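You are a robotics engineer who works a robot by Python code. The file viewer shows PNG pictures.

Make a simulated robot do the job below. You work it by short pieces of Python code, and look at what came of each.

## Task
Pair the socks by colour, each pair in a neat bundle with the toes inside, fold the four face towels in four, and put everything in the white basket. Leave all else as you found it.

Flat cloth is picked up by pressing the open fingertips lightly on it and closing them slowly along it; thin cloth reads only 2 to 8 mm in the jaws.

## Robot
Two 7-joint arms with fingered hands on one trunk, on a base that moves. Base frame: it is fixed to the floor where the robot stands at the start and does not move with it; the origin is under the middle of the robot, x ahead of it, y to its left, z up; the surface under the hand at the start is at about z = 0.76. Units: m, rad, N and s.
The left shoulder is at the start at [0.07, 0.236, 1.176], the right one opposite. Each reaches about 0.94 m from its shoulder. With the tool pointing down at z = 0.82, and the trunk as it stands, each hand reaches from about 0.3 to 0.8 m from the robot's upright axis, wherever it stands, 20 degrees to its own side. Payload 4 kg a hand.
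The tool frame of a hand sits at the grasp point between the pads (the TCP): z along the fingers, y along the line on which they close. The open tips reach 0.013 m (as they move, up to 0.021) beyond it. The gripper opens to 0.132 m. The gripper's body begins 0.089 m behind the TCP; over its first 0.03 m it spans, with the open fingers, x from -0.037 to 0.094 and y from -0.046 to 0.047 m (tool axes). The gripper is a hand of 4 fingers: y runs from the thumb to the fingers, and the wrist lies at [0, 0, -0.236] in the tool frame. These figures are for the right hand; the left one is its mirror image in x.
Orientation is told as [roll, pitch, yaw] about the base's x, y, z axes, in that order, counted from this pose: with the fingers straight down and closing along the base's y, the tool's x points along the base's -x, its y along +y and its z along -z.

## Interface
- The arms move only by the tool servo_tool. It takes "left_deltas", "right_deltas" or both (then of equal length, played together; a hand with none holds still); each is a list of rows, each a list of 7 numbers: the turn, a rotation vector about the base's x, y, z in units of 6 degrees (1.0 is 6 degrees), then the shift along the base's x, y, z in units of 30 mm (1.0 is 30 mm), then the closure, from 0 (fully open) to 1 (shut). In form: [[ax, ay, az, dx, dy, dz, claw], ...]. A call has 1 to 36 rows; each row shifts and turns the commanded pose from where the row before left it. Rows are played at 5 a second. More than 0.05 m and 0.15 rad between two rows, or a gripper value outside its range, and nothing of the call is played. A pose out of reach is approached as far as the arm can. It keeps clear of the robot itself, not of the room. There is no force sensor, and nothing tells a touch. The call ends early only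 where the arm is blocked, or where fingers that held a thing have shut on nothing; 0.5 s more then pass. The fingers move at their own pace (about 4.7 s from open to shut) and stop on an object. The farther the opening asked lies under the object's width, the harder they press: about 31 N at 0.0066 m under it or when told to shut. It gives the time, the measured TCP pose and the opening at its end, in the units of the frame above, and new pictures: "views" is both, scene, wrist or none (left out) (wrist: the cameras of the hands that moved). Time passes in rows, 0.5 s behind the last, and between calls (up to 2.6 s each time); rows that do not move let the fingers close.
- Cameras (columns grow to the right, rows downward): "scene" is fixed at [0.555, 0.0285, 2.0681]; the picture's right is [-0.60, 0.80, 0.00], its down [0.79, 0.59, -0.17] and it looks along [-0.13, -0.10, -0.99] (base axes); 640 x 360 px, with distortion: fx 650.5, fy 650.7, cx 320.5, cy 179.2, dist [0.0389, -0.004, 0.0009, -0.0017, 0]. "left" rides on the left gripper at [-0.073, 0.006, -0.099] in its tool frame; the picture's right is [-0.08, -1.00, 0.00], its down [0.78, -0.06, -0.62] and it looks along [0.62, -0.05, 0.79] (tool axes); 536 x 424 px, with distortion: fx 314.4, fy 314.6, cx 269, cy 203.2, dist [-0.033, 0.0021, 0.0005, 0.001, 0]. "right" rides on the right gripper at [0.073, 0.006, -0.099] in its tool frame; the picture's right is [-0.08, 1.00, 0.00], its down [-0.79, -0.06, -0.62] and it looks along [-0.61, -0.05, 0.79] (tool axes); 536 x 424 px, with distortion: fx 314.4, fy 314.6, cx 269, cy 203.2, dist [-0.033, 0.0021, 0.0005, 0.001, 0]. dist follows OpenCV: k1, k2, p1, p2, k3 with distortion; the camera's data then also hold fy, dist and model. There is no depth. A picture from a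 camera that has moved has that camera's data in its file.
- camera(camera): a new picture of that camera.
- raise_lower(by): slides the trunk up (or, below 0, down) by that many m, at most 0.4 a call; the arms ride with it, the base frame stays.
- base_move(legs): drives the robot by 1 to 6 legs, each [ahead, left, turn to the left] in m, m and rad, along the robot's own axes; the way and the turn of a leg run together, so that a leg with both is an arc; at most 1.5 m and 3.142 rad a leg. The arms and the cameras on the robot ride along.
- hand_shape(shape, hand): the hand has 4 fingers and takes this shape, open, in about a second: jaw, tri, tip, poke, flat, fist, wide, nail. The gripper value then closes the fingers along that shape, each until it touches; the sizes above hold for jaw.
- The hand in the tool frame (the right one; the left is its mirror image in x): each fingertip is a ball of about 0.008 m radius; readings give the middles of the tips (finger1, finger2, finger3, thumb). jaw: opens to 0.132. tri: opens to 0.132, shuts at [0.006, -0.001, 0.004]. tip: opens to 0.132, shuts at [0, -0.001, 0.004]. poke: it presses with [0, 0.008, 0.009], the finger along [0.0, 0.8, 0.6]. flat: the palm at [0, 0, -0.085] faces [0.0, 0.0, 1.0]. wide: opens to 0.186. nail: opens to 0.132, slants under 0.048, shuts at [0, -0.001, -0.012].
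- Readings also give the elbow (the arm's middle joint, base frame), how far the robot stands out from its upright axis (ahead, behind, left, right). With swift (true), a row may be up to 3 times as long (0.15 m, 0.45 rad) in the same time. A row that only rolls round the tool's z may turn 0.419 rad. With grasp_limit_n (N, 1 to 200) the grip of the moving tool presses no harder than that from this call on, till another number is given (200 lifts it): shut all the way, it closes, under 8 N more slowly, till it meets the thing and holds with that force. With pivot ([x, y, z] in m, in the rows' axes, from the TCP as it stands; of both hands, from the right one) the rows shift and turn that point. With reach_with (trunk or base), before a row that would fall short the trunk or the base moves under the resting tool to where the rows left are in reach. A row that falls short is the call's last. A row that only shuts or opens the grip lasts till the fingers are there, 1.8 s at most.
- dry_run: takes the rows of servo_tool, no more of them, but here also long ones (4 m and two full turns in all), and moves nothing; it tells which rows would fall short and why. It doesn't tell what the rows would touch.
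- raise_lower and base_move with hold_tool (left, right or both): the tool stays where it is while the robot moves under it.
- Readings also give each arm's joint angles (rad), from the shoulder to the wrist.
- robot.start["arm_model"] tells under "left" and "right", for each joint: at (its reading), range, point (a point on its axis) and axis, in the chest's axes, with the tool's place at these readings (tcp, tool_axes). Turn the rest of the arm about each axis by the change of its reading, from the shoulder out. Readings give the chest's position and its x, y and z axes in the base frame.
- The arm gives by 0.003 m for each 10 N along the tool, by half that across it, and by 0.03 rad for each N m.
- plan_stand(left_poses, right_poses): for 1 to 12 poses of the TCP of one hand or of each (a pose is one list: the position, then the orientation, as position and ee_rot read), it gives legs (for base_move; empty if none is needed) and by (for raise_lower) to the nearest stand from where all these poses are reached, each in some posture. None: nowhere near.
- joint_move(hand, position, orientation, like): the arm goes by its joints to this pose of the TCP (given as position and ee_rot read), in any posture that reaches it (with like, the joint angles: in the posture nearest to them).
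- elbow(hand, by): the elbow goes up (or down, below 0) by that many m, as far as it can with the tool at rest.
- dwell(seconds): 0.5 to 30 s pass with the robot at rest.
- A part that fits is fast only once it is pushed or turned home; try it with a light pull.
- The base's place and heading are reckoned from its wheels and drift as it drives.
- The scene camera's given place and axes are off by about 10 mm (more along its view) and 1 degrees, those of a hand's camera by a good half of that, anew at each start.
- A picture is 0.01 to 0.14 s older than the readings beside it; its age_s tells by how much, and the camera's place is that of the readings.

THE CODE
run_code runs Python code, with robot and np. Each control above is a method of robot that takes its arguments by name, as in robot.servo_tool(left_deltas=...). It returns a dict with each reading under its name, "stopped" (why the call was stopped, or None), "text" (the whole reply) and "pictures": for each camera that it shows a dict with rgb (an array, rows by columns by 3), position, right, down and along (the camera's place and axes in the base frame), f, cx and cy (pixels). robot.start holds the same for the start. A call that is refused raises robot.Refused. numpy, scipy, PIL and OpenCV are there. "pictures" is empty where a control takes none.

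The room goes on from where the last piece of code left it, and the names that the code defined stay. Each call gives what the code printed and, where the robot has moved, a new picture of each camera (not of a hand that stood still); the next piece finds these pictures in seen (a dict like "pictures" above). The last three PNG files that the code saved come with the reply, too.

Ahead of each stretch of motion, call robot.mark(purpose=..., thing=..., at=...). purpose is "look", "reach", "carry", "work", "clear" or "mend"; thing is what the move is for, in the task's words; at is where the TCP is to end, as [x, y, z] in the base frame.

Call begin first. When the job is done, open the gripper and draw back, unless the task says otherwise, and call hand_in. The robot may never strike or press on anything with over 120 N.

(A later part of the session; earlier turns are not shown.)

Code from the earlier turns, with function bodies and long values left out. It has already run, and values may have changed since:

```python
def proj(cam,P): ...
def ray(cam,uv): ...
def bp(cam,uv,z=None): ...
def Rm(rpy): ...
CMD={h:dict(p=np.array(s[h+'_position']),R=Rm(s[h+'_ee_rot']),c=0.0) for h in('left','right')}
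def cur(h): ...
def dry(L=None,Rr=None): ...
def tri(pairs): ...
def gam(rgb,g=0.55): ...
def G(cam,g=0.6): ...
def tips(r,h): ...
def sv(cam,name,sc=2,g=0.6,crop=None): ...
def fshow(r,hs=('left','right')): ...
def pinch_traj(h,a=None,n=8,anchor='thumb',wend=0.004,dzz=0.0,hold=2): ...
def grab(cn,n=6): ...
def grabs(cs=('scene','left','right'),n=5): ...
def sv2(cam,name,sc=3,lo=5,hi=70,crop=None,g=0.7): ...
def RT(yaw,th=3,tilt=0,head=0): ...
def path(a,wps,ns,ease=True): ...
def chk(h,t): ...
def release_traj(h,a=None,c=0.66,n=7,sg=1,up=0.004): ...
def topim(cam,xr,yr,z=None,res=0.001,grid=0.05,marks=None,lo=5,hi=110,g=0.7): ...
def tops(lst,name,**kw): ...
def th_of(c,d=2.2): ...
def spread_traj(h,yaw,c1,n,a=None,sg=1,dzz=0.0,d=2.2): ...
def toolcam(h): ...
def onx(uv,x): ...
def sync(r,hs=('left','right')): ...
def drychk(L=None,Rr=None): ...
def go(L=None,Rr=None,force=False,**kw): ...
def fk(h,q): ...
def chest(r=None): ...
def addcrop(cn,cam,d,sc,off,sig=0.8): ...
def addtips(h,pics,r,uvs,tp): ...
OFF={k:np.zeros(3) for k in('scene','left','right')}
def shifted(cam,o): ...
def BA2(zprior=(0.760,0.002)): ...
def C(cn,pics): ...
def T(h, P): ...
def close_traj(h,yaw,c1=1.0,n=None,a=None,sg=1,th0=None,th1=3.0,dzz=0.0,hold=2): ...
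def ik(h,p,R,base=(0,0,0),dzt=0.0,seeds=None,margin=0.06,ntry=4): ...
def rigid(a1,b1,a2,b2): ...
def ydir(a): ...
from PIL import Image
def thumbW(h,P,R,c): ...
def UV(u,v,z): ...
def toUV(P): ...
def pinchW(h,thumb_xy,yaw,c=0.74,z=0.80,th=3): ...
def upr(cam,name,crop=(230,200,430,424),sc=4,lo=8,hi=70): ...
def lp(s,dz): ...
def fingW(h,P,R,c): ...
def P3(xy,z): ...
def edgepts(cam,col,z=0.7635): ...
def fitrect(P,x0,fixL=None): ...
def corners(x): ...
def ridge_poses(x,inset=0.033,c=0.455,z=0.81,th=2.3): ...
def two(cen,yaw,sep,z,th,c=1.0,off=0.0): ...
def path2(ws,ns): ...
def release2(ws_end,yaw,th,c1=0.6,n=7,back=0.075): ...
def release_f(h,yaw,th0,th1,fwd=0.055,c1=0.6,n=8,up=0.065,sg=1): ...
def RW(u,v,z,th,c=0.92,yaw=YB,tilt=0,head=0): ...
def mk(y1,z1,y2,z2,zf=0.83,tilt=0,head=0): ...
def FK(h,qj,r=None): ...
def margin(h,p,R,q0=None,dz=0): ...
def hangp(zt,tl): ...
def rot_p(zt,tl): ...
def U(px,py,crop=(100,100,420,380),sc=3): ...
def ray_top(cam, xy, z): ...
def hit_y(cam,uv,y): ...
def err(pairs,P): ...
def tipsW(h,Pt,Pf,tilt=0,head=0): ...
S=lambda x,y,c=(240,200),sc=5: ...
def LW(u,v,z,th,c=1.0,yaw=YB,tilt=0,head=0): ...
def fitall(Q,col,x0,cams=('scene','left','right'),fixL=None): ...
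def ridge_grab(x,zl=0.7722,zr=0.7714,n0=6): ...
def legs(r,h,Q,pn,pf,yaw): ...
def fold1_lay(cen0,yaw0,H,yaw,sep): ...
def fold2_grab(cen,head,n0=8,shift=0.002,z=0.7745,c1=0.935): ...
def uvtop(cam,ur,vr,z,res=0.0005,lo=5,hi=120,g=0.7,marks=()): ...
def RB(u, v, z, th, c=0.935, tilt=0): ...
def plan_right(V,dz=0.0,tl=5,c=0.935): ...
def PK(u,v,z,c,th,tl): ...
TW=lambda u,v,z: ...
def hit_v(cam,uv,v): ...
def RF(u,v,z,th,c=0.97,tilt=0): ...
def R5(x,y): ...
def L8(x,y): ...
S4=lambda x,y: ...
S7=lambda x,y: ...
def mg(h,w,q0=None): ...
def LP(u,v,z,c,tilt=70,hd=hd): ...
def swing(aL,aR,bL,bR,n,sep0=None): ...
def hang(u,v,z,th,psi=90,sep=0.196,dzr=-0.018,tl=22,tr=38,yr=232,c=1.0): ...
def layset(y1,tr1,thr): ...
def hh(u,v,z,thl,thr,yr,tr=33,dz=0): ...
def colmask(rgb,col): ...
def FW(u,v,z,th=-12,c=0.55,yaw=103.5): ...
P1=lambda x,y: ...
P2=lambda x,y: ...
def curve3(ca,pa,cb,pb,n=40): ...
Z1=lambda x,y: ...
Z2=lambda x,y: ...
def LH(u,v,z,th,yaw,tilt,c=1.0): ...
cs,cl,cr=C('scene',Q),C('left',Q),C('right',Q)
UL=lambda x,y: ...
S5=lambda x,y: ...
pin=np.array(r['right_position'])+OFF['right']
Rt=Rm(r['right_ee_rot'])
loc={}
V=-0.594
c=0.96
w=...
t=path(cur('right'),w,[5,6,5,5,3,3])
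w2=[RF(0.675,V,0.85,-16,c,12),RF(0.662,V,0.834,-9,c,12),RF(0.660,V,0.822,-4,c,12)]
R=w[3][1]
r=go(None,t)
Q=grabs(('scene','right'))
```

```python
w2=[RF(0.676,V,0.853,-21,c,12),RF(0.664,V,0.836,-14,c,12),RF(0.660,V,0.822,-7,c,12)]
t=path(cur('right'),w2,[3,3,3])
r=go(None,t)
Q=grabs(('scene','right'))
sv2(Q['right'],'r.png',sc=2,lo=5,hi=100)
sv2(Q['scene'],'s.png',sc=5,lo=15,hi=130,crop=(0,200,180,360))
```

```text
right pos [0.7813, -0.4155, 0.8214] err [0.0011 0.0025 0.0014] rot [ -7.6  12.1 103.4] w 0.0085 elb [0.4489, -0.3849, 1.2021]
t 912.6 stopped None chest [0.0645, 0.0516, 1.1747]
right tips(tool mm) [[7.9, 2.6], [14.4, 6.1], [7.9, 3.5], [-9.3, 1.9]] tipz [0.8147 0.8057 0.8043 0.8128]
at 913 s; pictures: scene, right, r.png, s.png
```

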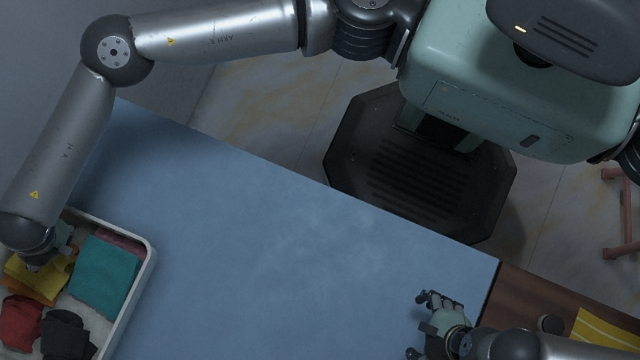

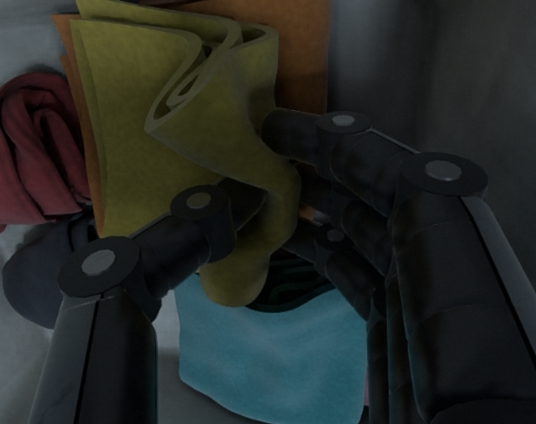

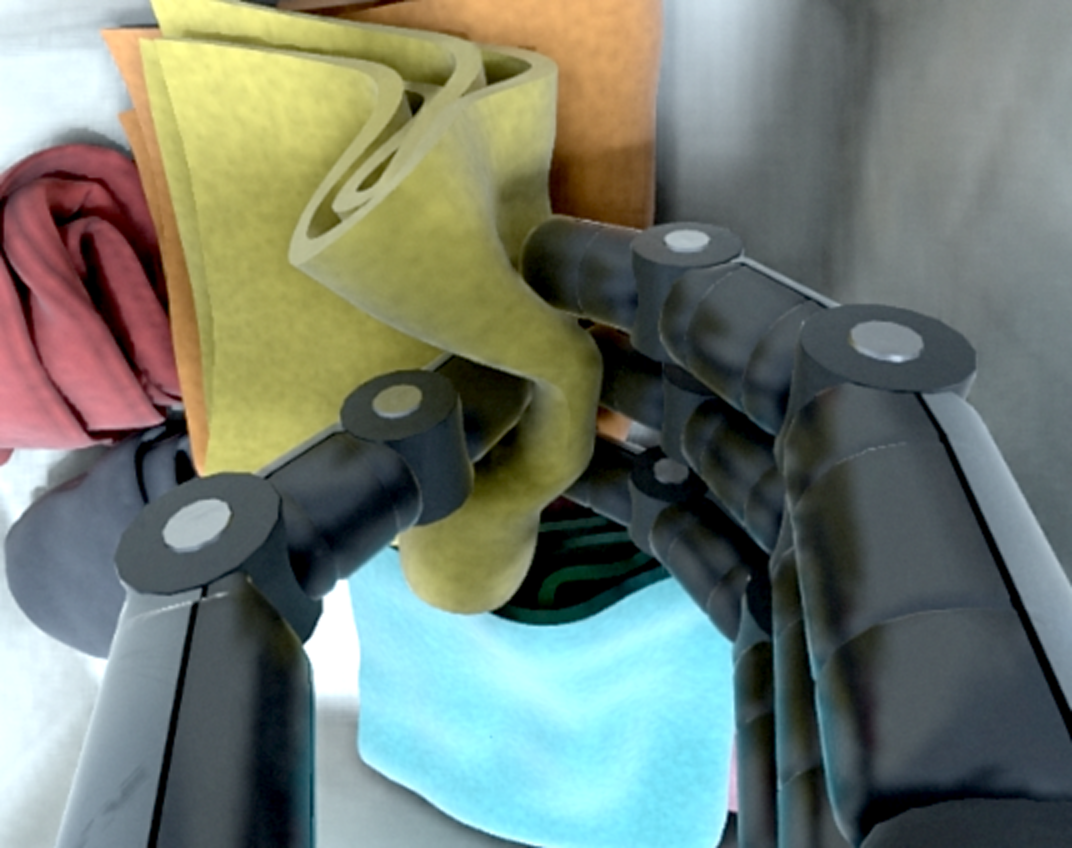

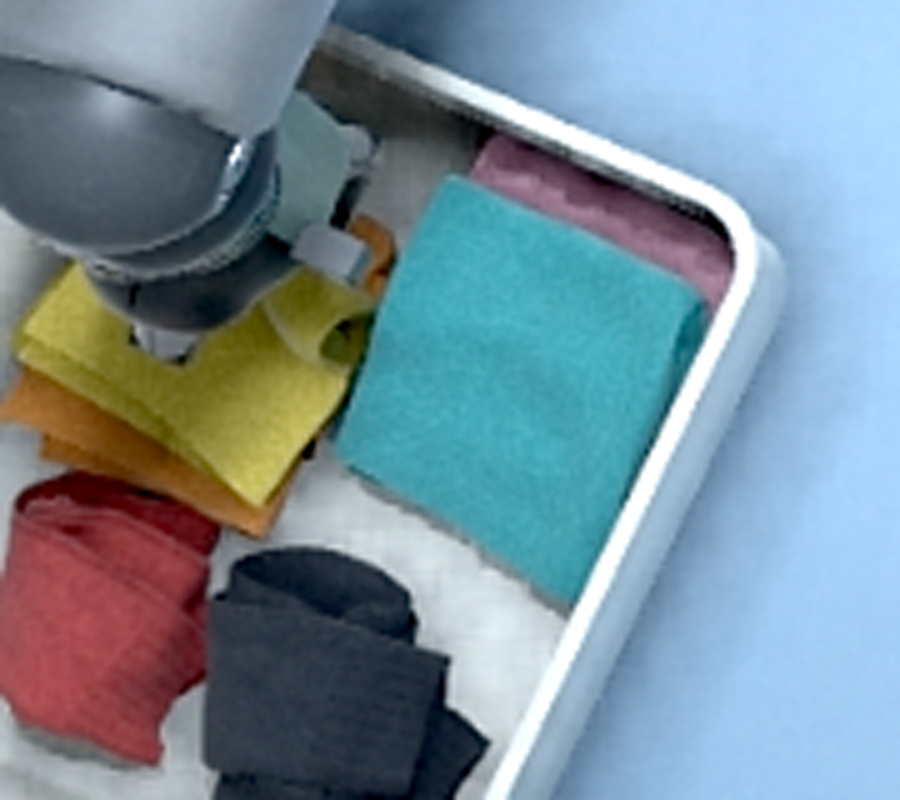

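```python
w=[RF(0.657,V,0.822,1,0.82,12),RF(0.657,V,0.831,3,0.72,12),RF(0.660,V+0.003,0.868,1,0.70,13),RF(0.68,-0.59,0.92,-3,0.45,12)]
t=path(cur('right'),w,[5,4,3,5])
robot.mark(purpose='clear',thing='yellow face towel',at=[float(v) for v in t[-1][0]])
r=go(None,t)
Q=grabs(('scene','right'),n=8)
sv2(Q['right'],'r.png',sc=2,lo=5,hi=110)
sv2(Q['scene'],'s.png',sc=5,lo=15,hi=130,crop=(0,200,180,360))
```

```text
right pos [0.8009, -0.4067, 0.9193] err [0.0022 0.0028 0.0013] rot [ -3.6  11.8 103.3] w 0.0714 elb [0.4781, -0.336, 1.2411]
t 916.5 stopped None chest [0.0646, 0.0516, 1.1747]
right tips(tool mm) [[44.0, 5.2], [43.7, 5.1], [42.8, 4.4], [-45.2, 3.2]] tipz [0.9081 0.9036 0.8996 0.9109]
at 917 s; pictures: scene, right, r.png, s.png
```

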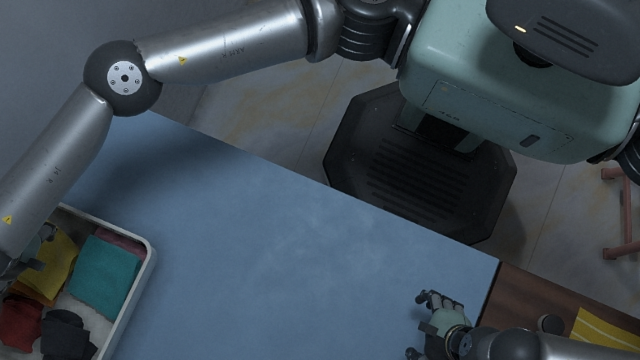

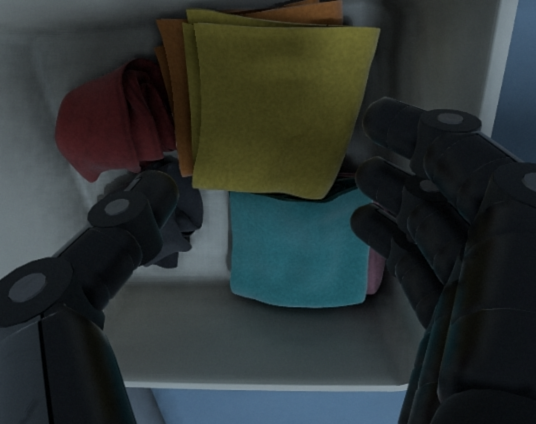

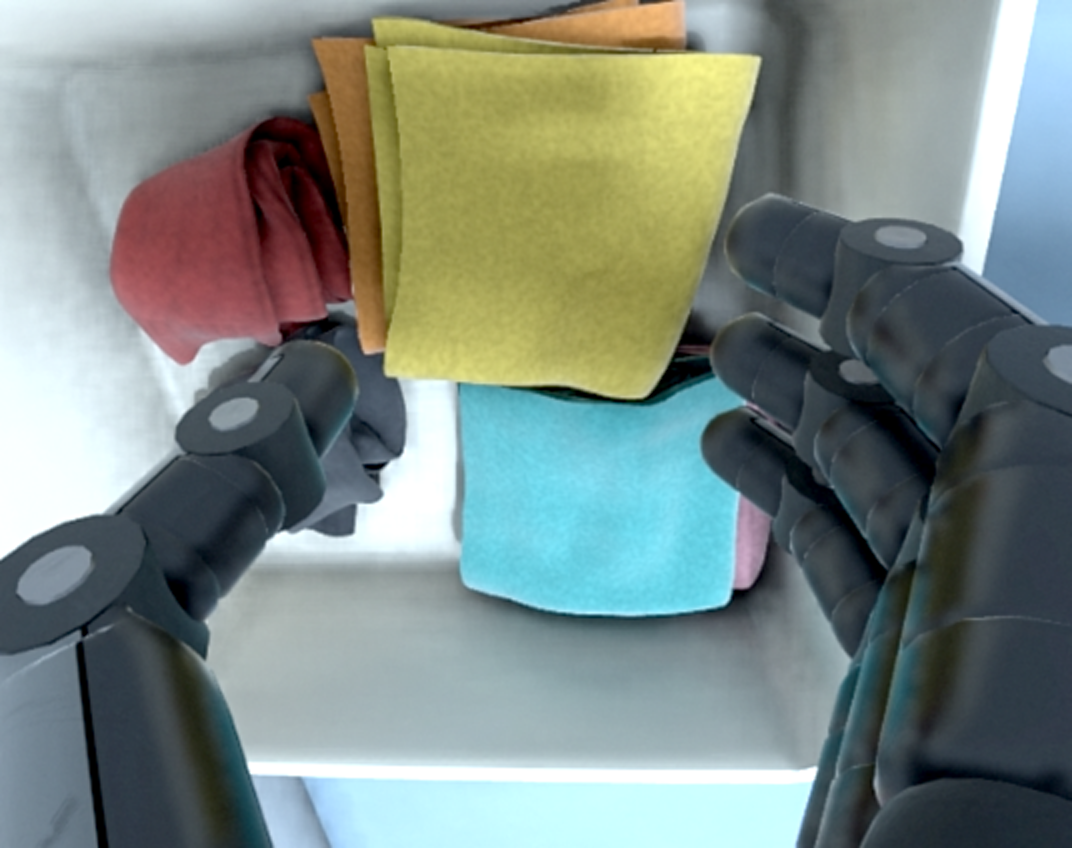

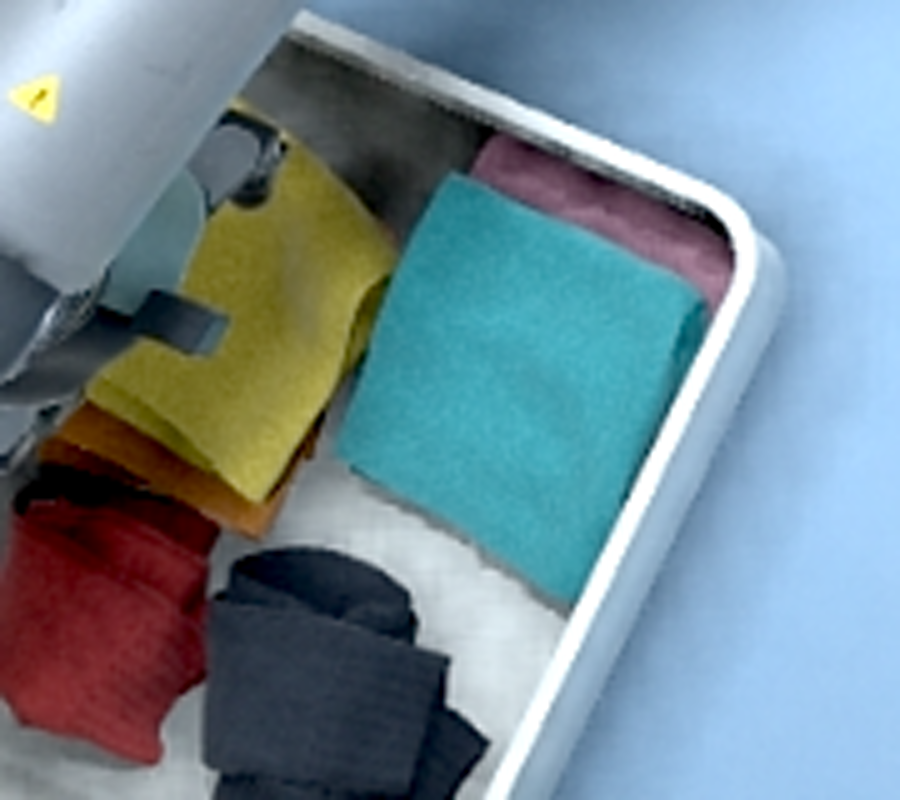

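```python
QF1=Q
for yw in (185,170,155):
    w=[RF(0.70,-0.57,0.945,-3,0.3,8),RW(0.745,-0.50,0.935,0,0.0,yaw=yw,tilt=8,head=-60)]
    w[0]=(w[0][0],RT(103.5+(yw-103.5)*0.2,-2,10,-76),0.3)
    t=path(cur('right'),w,[3,10]); d=dry(None,t)['text']; print(yw,d[:100])
    if d.startswith('every'): break
robot.mark(purpose='look',thing='towels in the white basket',at=[float(v) for v in t[-1][0]])
r=go(None,t)
print([l for l in r['text'].split('\n') if 'stands' in l])
Q=grabs(('scene','right'),n=10); QF2=Q
sv2(Q['right'],'r.png',sc=2,lo=5,hi=110)
sv2(Q['scene'],'s.png',sc=5,lo=15,hi=130,crop=(0,200,180,360))
```

```text
185 every row is in reach
right fingertips at the last pose, as now bent (base frame): [[0.87, -0.346, 0
right pos [0.8441, -0.3026, 0.9353] err [0.0032 0.0042 0.0023] rot [   6.3    3.5 -174.7] w 0.1309 elb [0.5248, -0.2111, 1.224]
t 919.6 stopped None chest [0.0651, 0.0522, 1.1758]
right tips(tool mm) [[73.6, 5.3], [74.0, 4.6], [73.6, 4.7], [-74.8, 3.8]] tipz [0.9315 0.9308 0.9293 0.9153]
['stands out: [0.77, 0.29, 0.48, 0.61]']
at 920 s; pictures: scene, right, r.png, s.png
```

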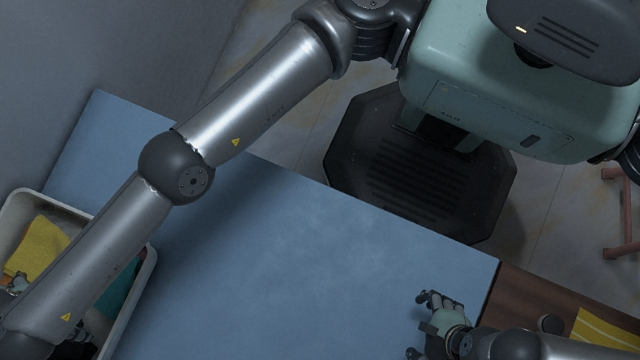

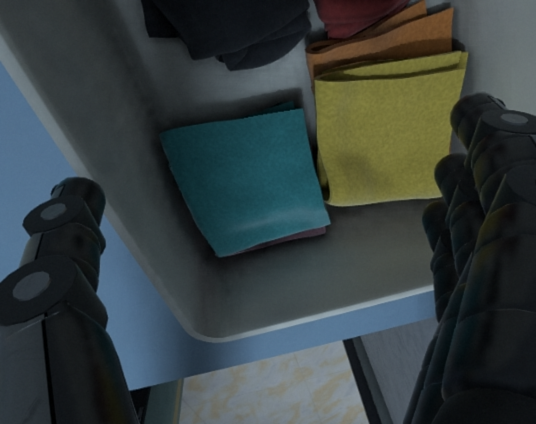

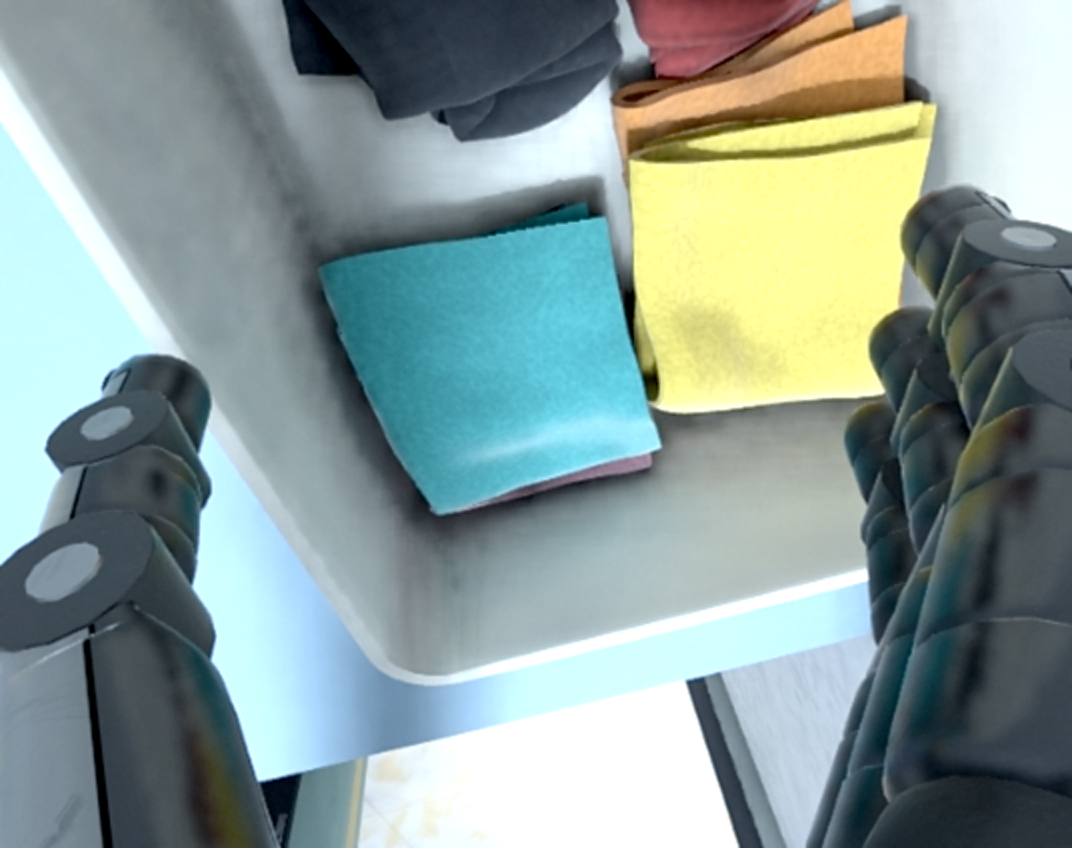

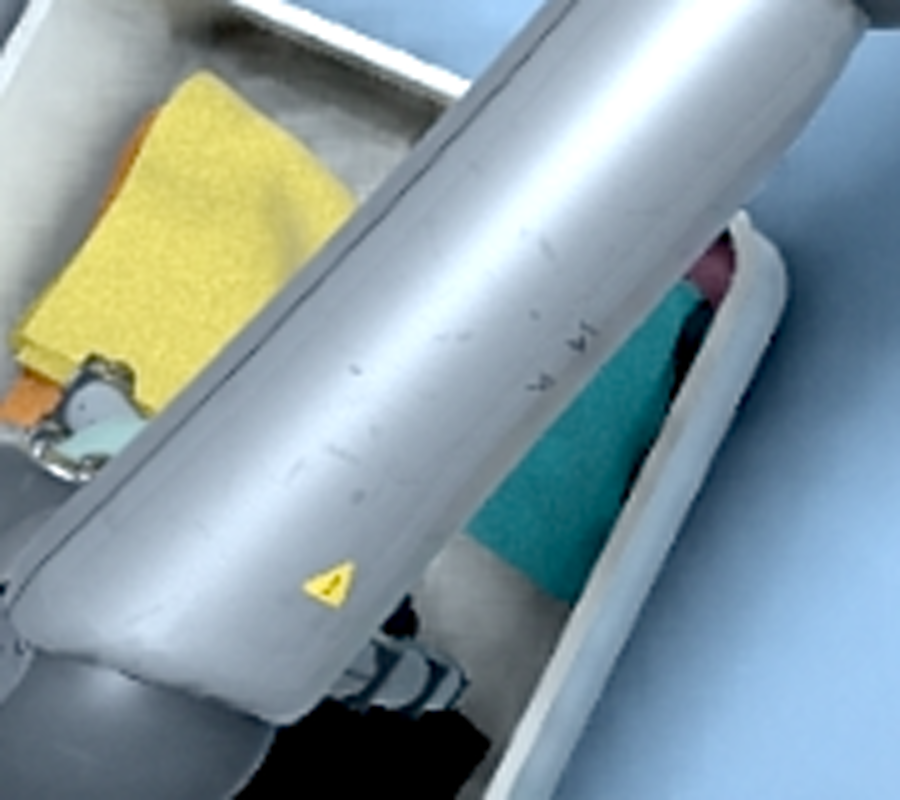

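```python
ca,cb=C('right',QF1),C('right',QF2)
P2=lambda x,y:(x/2-0.25,y/2-0.25)
for nm,pa,pb in (('Y top',(388,47),(931,138)),('Y 2nd',(366,47),(921,102)),('Y 3rd',(374,18),(936,105)),('O top',(313,40),(907,16)),('O low',(309,97),(851,0)),('Y tube top',(386,376),(631,158)),('O tube top',(364,353),(618,108)),('T top',(459,383),(605,217)),('T tube',(463,585),(322,268))):
    prs=[(ca,P2(*pa)),(cb,P2(*pb))]; P=tri(prs); print(nm,toUV(P).round(4),P[2].round(4),[np.round(proj(c_,P)-np.array(p),1) for c_,p in prs])
sv2(QF2['right'],'r.png',sc=6,lo=5,hi=130,crop=(290,0,480,130))
sv2(QF1['right'],'l.png',sc=5,lo=5,hi=110,crop=(140,0,390,120))
```

```text
Y top [ 0.7331 -0.6578] 0.8118 [array([-1.5, -1.3]), array([-1.4,  1.2])]
Y 2nd [ 0.7435 -0.6596] 0.8009 [array([-1.8, -1.6]), array([-1.7,  1.5])]
Y 3rd [ 0.7402 -0.6678] 0.798 [array([-1.7, -1.5]), array([-1.6,  1.4])]
O top [ 0.7698 -0.6658] 0.7779 [array([-2.1, -1.7]), array([-2.,  2.])]
O low [ 0.7788 -0.6479] 0.7693 [array([-2.1, -1.6]), array([-1.9,  2.1])]
Y tube top [ 0.7529 -0.5469] 0.8101 [array([-0.9, -0.7]), array([-0.7,  1.1])]
O tube top [ 0.7669 -0.5492] 0.7907 [array([-0.2, -0.2]), array([-0.2,  0.3])]
T top [ 0.7285 -0.5364] 0.7943 [array([-1.2, -1.1]), array([-0.9,  1.5])]
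T tube [ 0.7392 -0.4241] 0.7914 [array([0.7, 0.9]), array([ 0.6, -1.3])]
at 920 s; pictures: r.png, l.png
```

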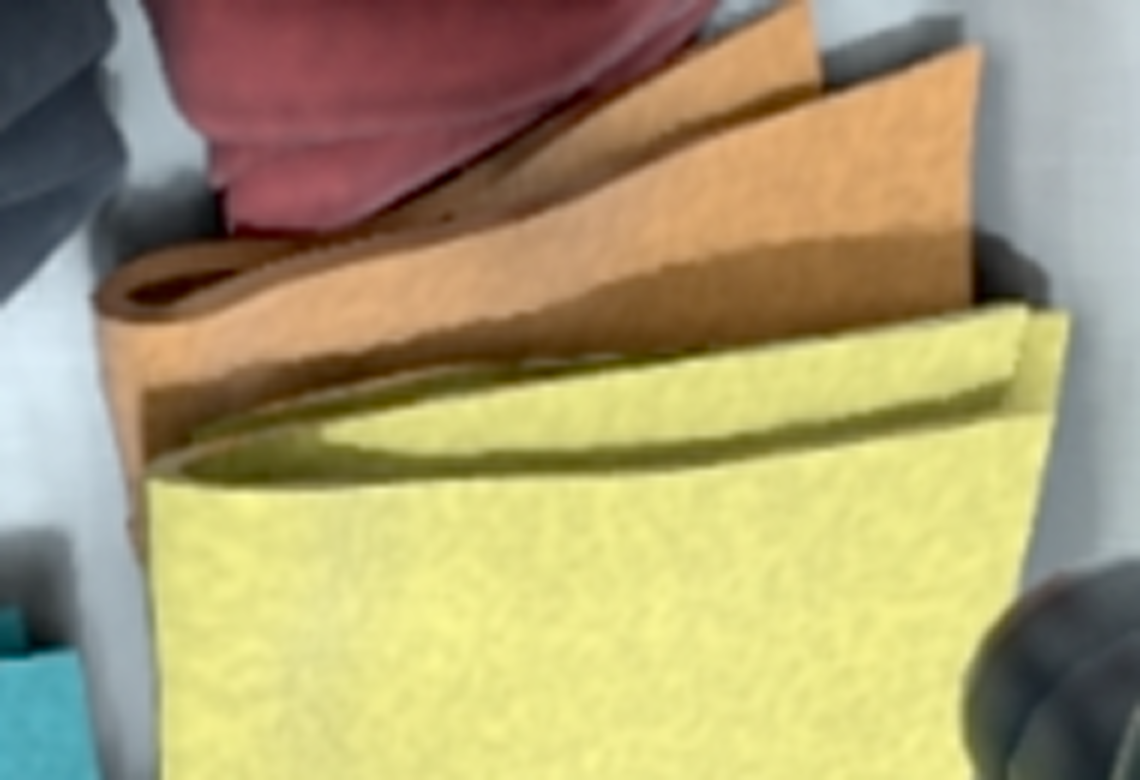

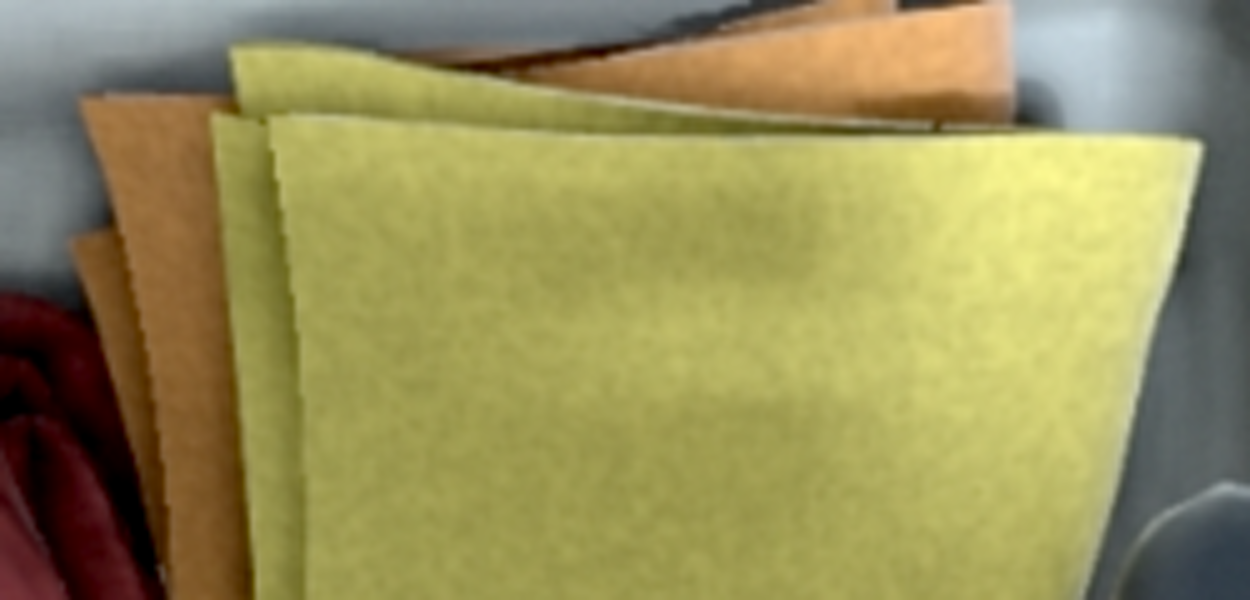

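```python
def recam(cam,p0,rot0,p1,rot1):
    R0,R1=Rm(rot0),Rm(rot1); M=R1@R0.T; c_=dict(cam)
    c_['position']=np.array(p1)+OFF['right']+M@(np.array(cam['position'])-np.array(p0)-OFF['right'])
    for k in ('right','down','along'): c_[k]=M@np.array(cam[k])
    return c_
p0,rot0=r['right_position'],r['right_ee_rot']
c691=recam(cb,p0,rot0,[0.7928,-0.4244,0.8113],np.deg2rad([-6.6,14.9,103.5]))
c695=recam(cb,p0,rot0,[0.8011,-0.401,0.8994],np.deg2rad([-3.9,11.7,103.4]))
for nm,cam,p,z in (('691 top',c691,(130,92),0.779),('691 2nd',c691,(118,178),0.771),('691 3rd',c691,(283,67),0.772),('695 top',c695,(292,14),0.778),('695 2nd',c695,(289,75),0.770),('695 3rd',c695,(423,2),0.772),('695 fold',c695,(692,5),0.785),('695 foldL',c695,(663,310),0.795)):
    print(nm,toUV(bp(cam,[P2(*p)],z)[0]).round(4))
Image.fromarray(np.hstack([uvtop(c_,(0.57,0.80),(-0.70,-0.40),0.79,res=0.0004,lo=10,hi=120) for c_ in (ca,cb)])).save('t.png')
```

```text
691 top [ 0.766  -0.6633]
691 2nd [ 0.7815 -0.645 ]
691 3rd [ 0.7314 -0.6664]
695 top [ 0.7689 -0.6649]
695 2nd [ 0.7774 -0.6477]
695 3rd [ 0.7262 -0.6654]
695 fold [ 0.6409 -0.6568]
695 foldL [ 0.6491 -0.564 ]
at 920 s; pictures: t.png
```

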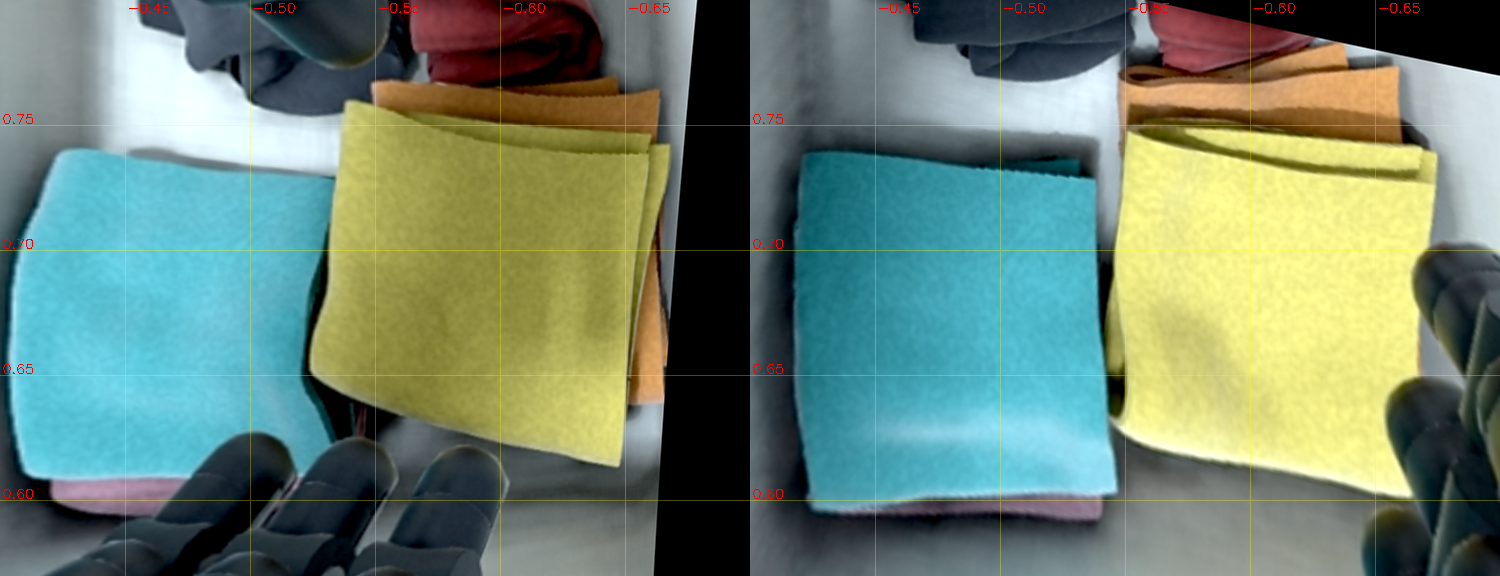

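```python
import inspect
QG=grabs(('scene','right'),8)
cs_=C('scene',QG); cr_=C('right',QG)
Image.fromarray(cs_['rgb'].astype(np.uint8)).resize((1280,720),Image.BICUBIC).save('a.png')
sv2(cr_,'b.png',sc=2,lo=5,hi=120)
Image.fromarray(uvtop(cr_,(0.58,0.90),(-0.70,-0.39),0.80,res=0.0004)).save('c.png')
print(cr_['position'],toUV(cr_['position']))
```

```text
[ 0.90891858 -0.29583436  1.03817962] [ 0.81474392 -0.49984326]
at 920 s; pictures: a.png, b.png, c.png
```

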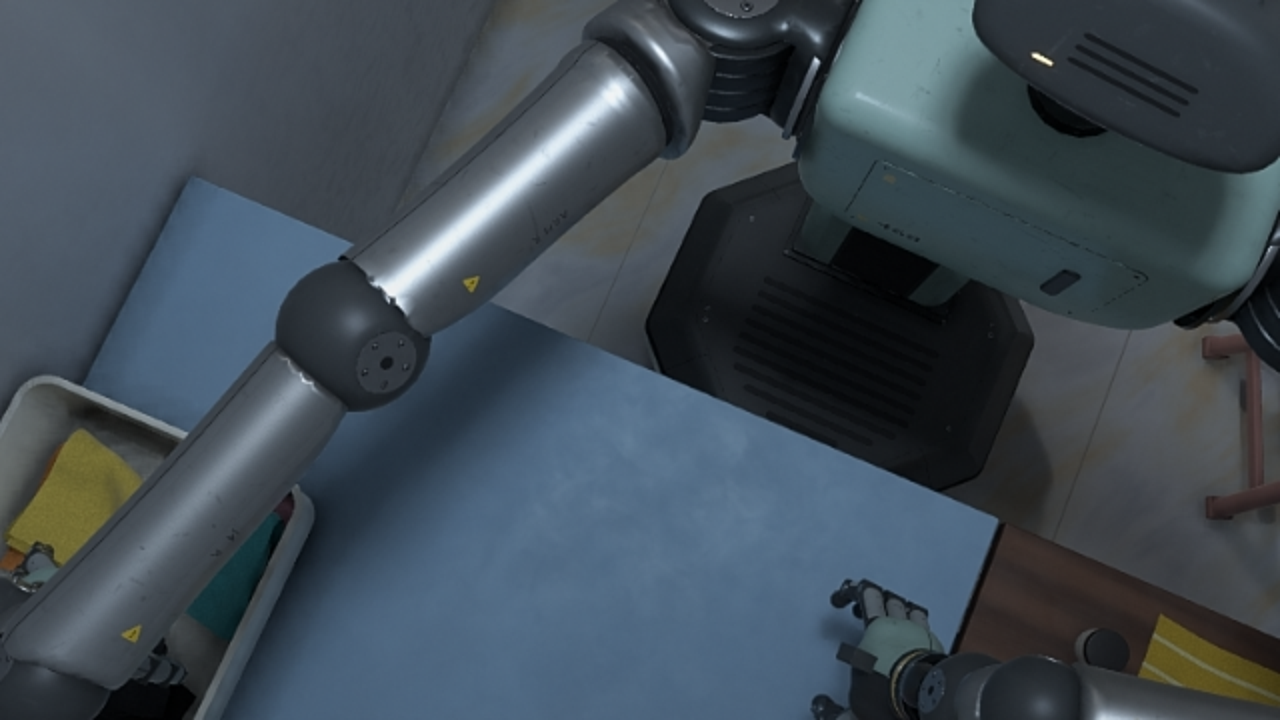

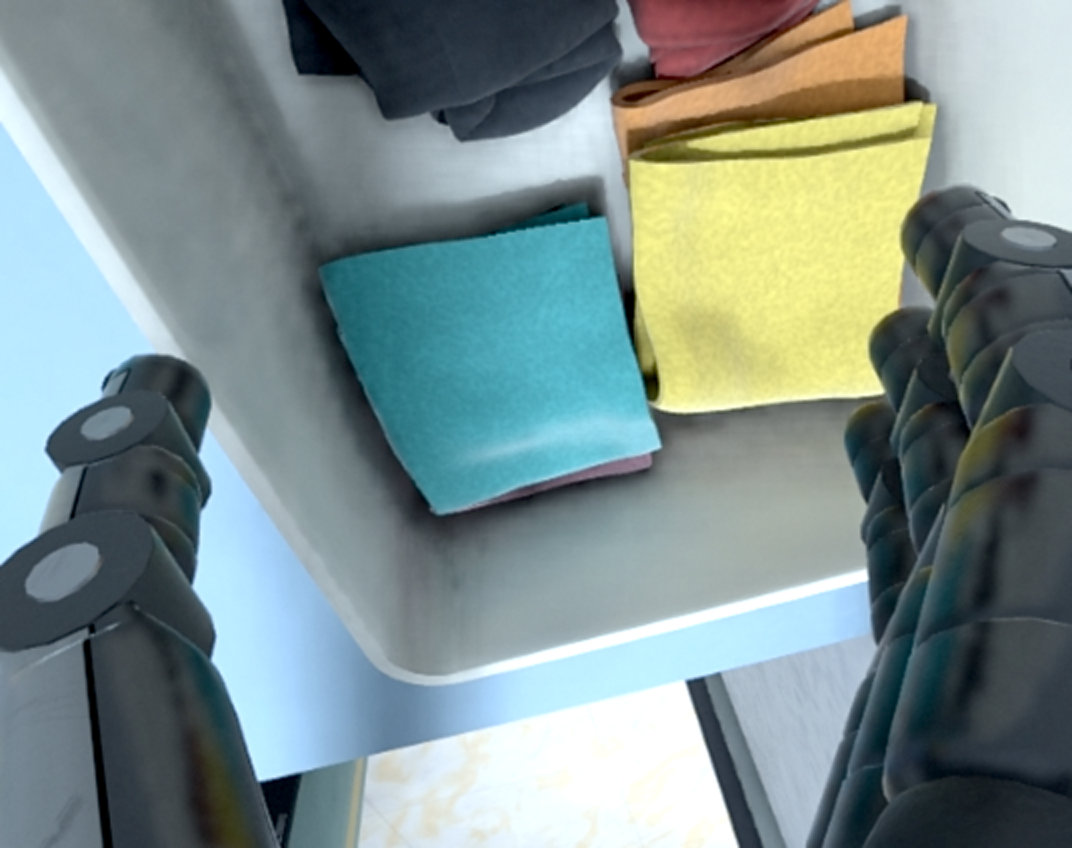

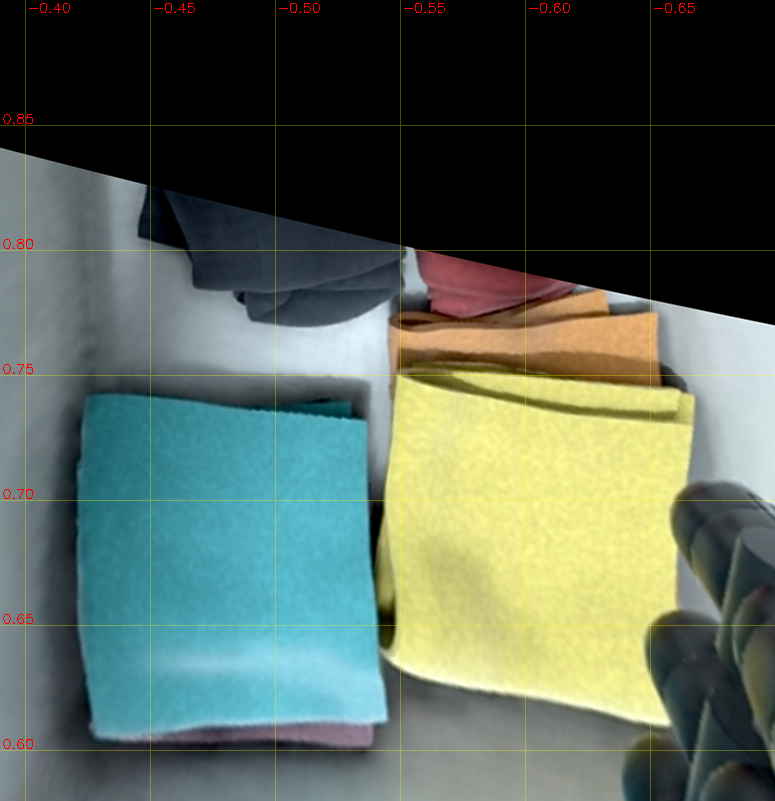

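```python
c1=C('right',QF1); c2=C('right',QF2)
for c_ in (c1,c2,cr_): print(np.round(toUV(c_['position']),3), round(c_['position'][2],3), np.round(c_['along'],2))
sv2(c1,'a.png',sc=2,lo=5,hi=120)
Image.fromarray(uvtop(c1,(0.58,0.82),(-0.70,-0.42),0.80,res=0.0003)).save('b.png')
sv2(cs_,'c.png',sc=7,lo=5,hi=140,crop=(0,180,170,360))
print(CMD['right'], robot.camera(camera='right')['text'][:1500])
```

```text
[ 0.673 -0.637] 1.03 [-0.02  0.44 -0.9 ]
[ 0.815 -0.5  ] 1.038 [-0.55 -0.1  -0.83]
[ 0.815 -0.5  ] 1.038 [-0.55 -0.1  -0.83]
{'p': array([ 0.84086539, -0.30679011,  0.933     ]), 'R': array([[ 0.99413825,  0.08274568,  0.06958655],
       [ 0.09071761, -0.98855625, -0.12052744],
       [ 0.05881709,  0.12613367, -0.99026807]]), 'c': 0.0} taken
at 920 s; pictures: a.png, b.png, c.png
```

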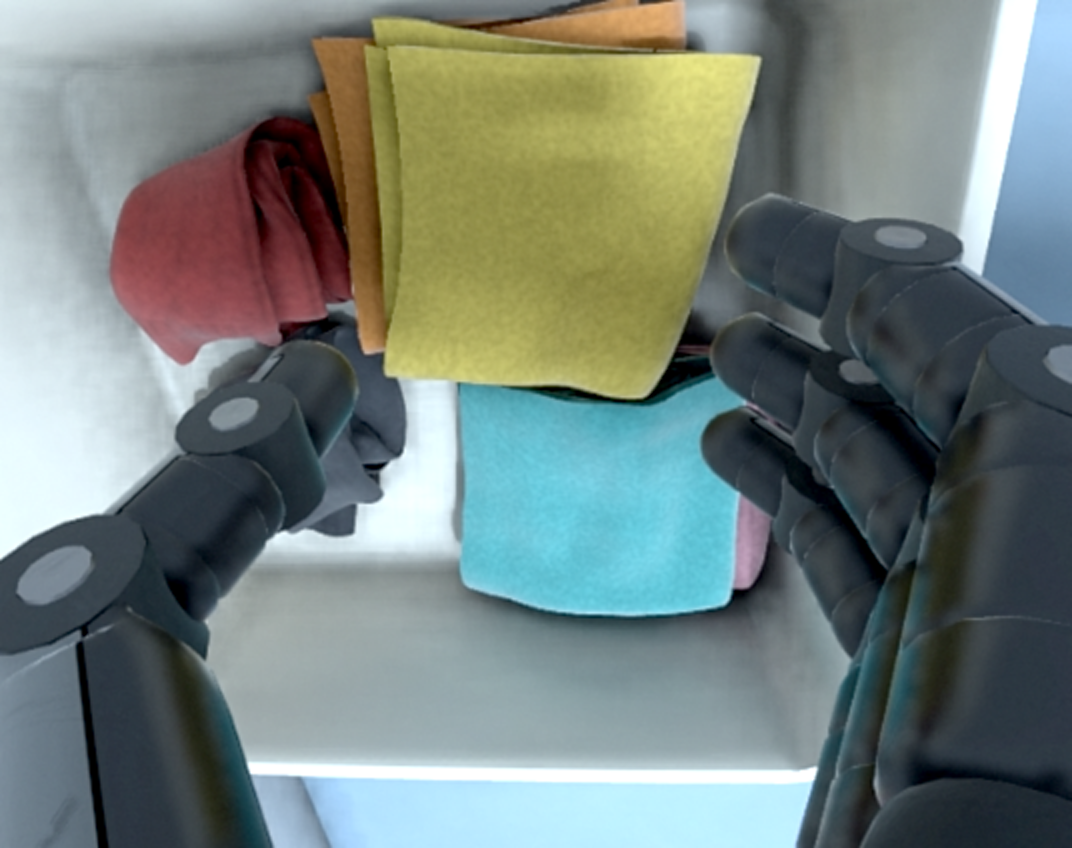

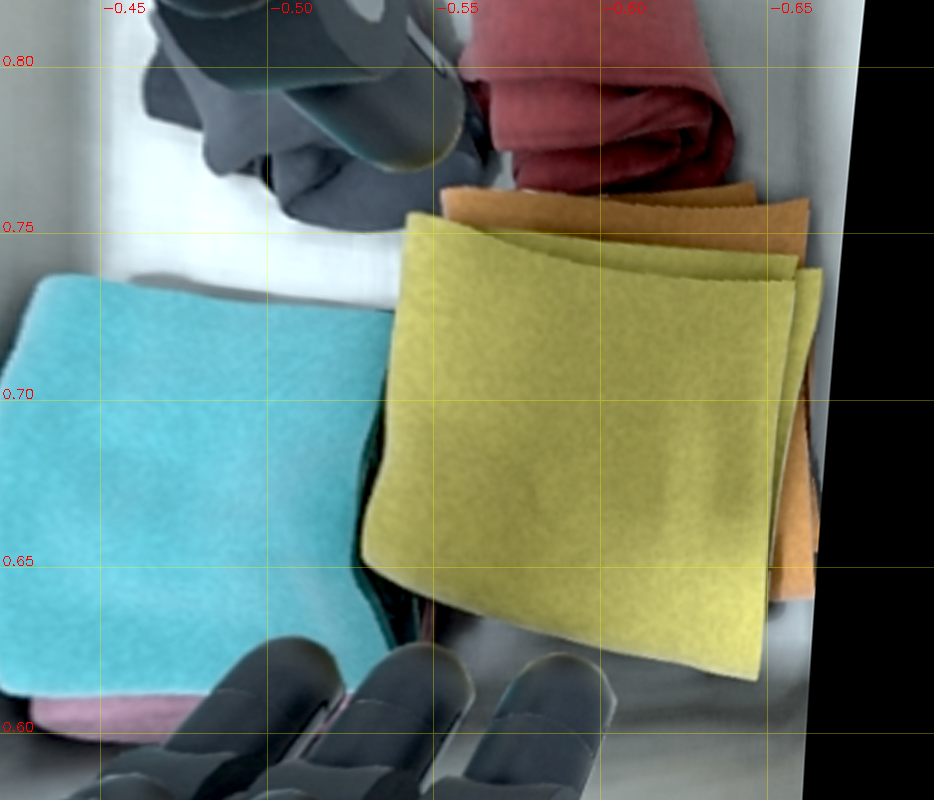

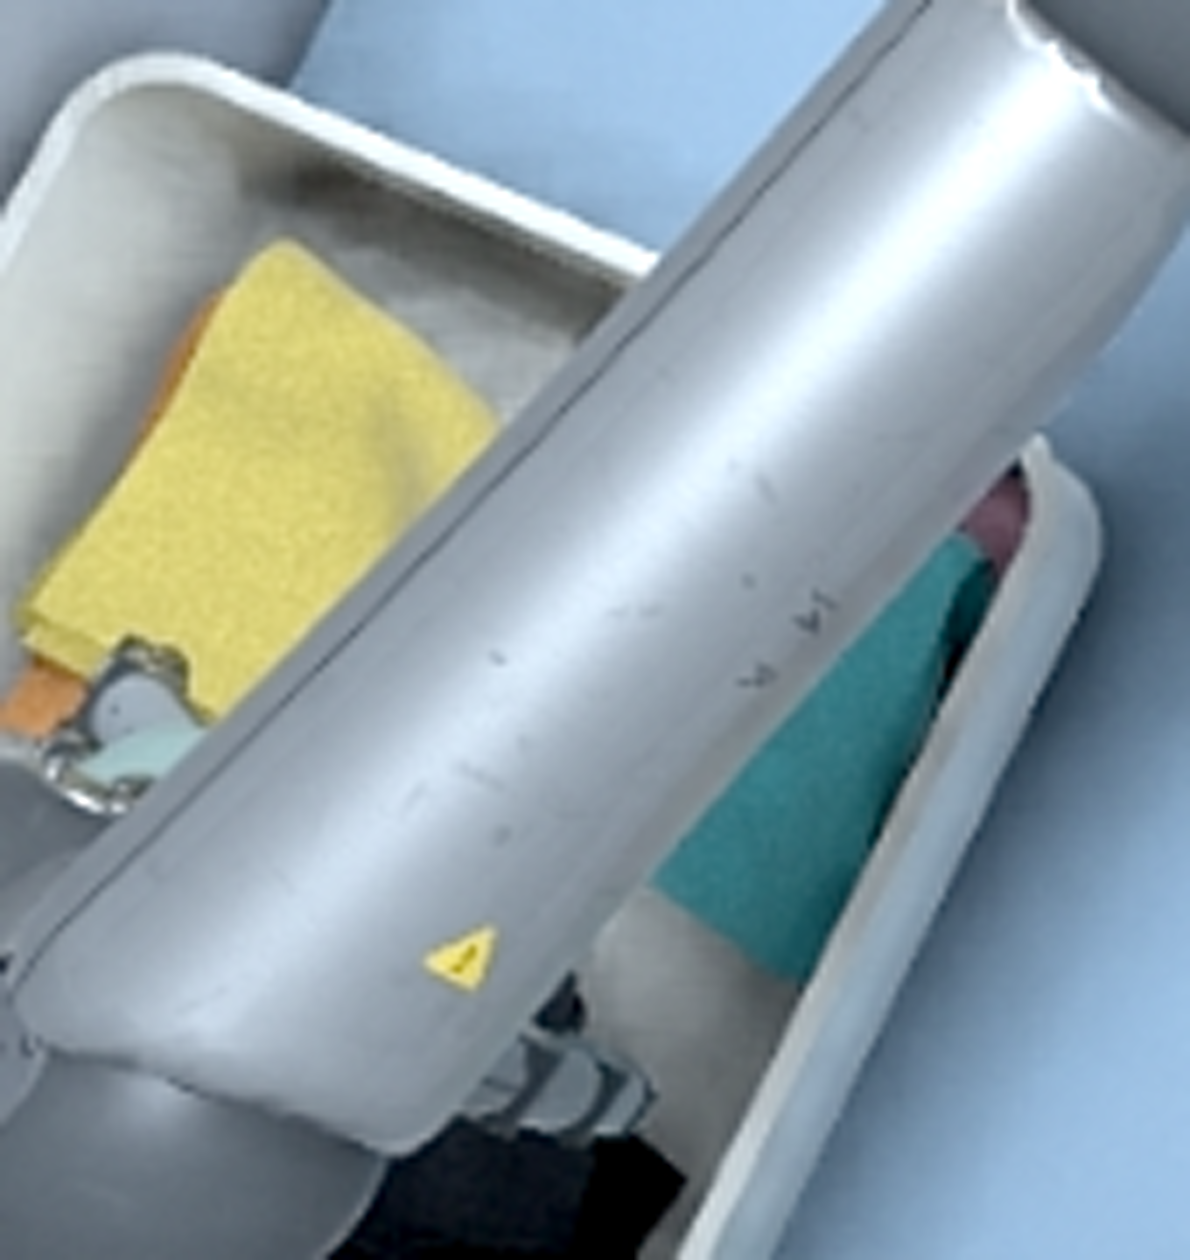

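```python
def toolcam(cam):
    c_=dict(cam); c_['position']=np.array([0.073,0.006,-0.099]); 
    al=np.array([-0.61,-0.05,0.79]); rt=np.array([-0.08,1,0.]); al/=np.linalg.norm(al); rt-=al*(rt@al); rt/=np.linalg.norm(rt); dn=np.cross(al,rt)
    c_['along']=al;c_['right']=rt;c_['down']=dn; return c_
# use the calibrated camera relative to the commanded tool
Rt=CMD['right']['R']; pt=CMD['right']['p']+OFF['right']+np.array([0,0,0.000])
tc=dict(cr_); tc['position']=Rt.T@(np.array(cr_['position'])-pt)
for k in('right','down','along'): tc[k]=Rt.T@np.array(cr_[k])
print(np.round(tc['position'],4),np.round(tc['right'],3),np.round(tc['down'],3),np.round(tc['along'],3))
def hitx(px,py,x):
    d=ray(tc,[P2(px,py)])[0]; o=tc['position']; return (o+d*(x-o[0])/d[0]).round(4)
print('c=0 f1 tip',hitx(945,228,0.023),'j',hitx(1028,237,0.034),hitx(1085,365,0.035))
print('c=0 th tip',hitx(162,395,0.0),'j',hitx(105,423,0.011),hitx(62,570,0.012))
print('QF1 f1 tip',hitx(768,238,0.023),'j',hitx(901,236,0.034),hitx(1070,363,0.035))
print('QF1 th tip',hitx(312,385,0.0),'j',hitx(232,413,0.011),hitx(55,575,0.012))
print('disc r', hitx(962,246,0.034), hitx(840,236,0.034), hitx(175,435,0.011),hitx(292,398,0.011), hitx(143,548,0.012))
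# basket near wall: rim and floor line from QF1/QF2
print('rim',[np.r_[toUV(bp(c1,[P2(*p)],0.873)[0])].round(3) for p in[(968,100),(955,300),(1003,50)]])
print('rim2',[np.r_[toUV(bp(cr_,[P2(*p)],0.873)[0])].round(3) for p in[(850,573),(700,612),(500,668),(850,586)]])
```

```text
[ 0.0744  0.0023 -0.1019] [-0.073  0.997  0.003] [-0.792 -0.056 -0.609] [-0.607 -0.047  0.794]
c=0 f1 tip [0.023  0.0775 0.0154] j [ 0.034   0.0712 -0.0146] [ 0.035   0.0561 -0.0484]
c=0 th tip [ 0.     -0.0863  0.0075] j [ 0.011  -0.0802 -0.0164] [ 0.012  -0.0664 -0.0501]
QF1 f1 tip [0.023  0.0432 0.0156] j [ 0.034   0.0538 -0.0117] [ 0.035   0.0549 -0.0479]
QF1 th tip [ 0.     -0.0524  0.0078] j [ 0.011  -0.0567 -0.0157] [ 0.012  -0.0669 -0.0509]
disc r [ 0.034   0.0605 -0.0163] [ 0.034   0.0452 -0.0104] [ 0.011  -0.0647 -0.021 ] [ 0.011  -0.0469 -0.0122] [ 0.012  -0.0565 -0.0468]
rim [array([ 0.588, -0.633]), array([ 0.582, -0.587]), array([ 0.583, -0.642])]
rim2 [array([ 0.58 , -0.603]), array([ 0.579, -0.537]), array([ 0.575, -0.448]), array([ 0.571, -0.604])]
at 920 s; pictures: none, as the robot has not moved
```

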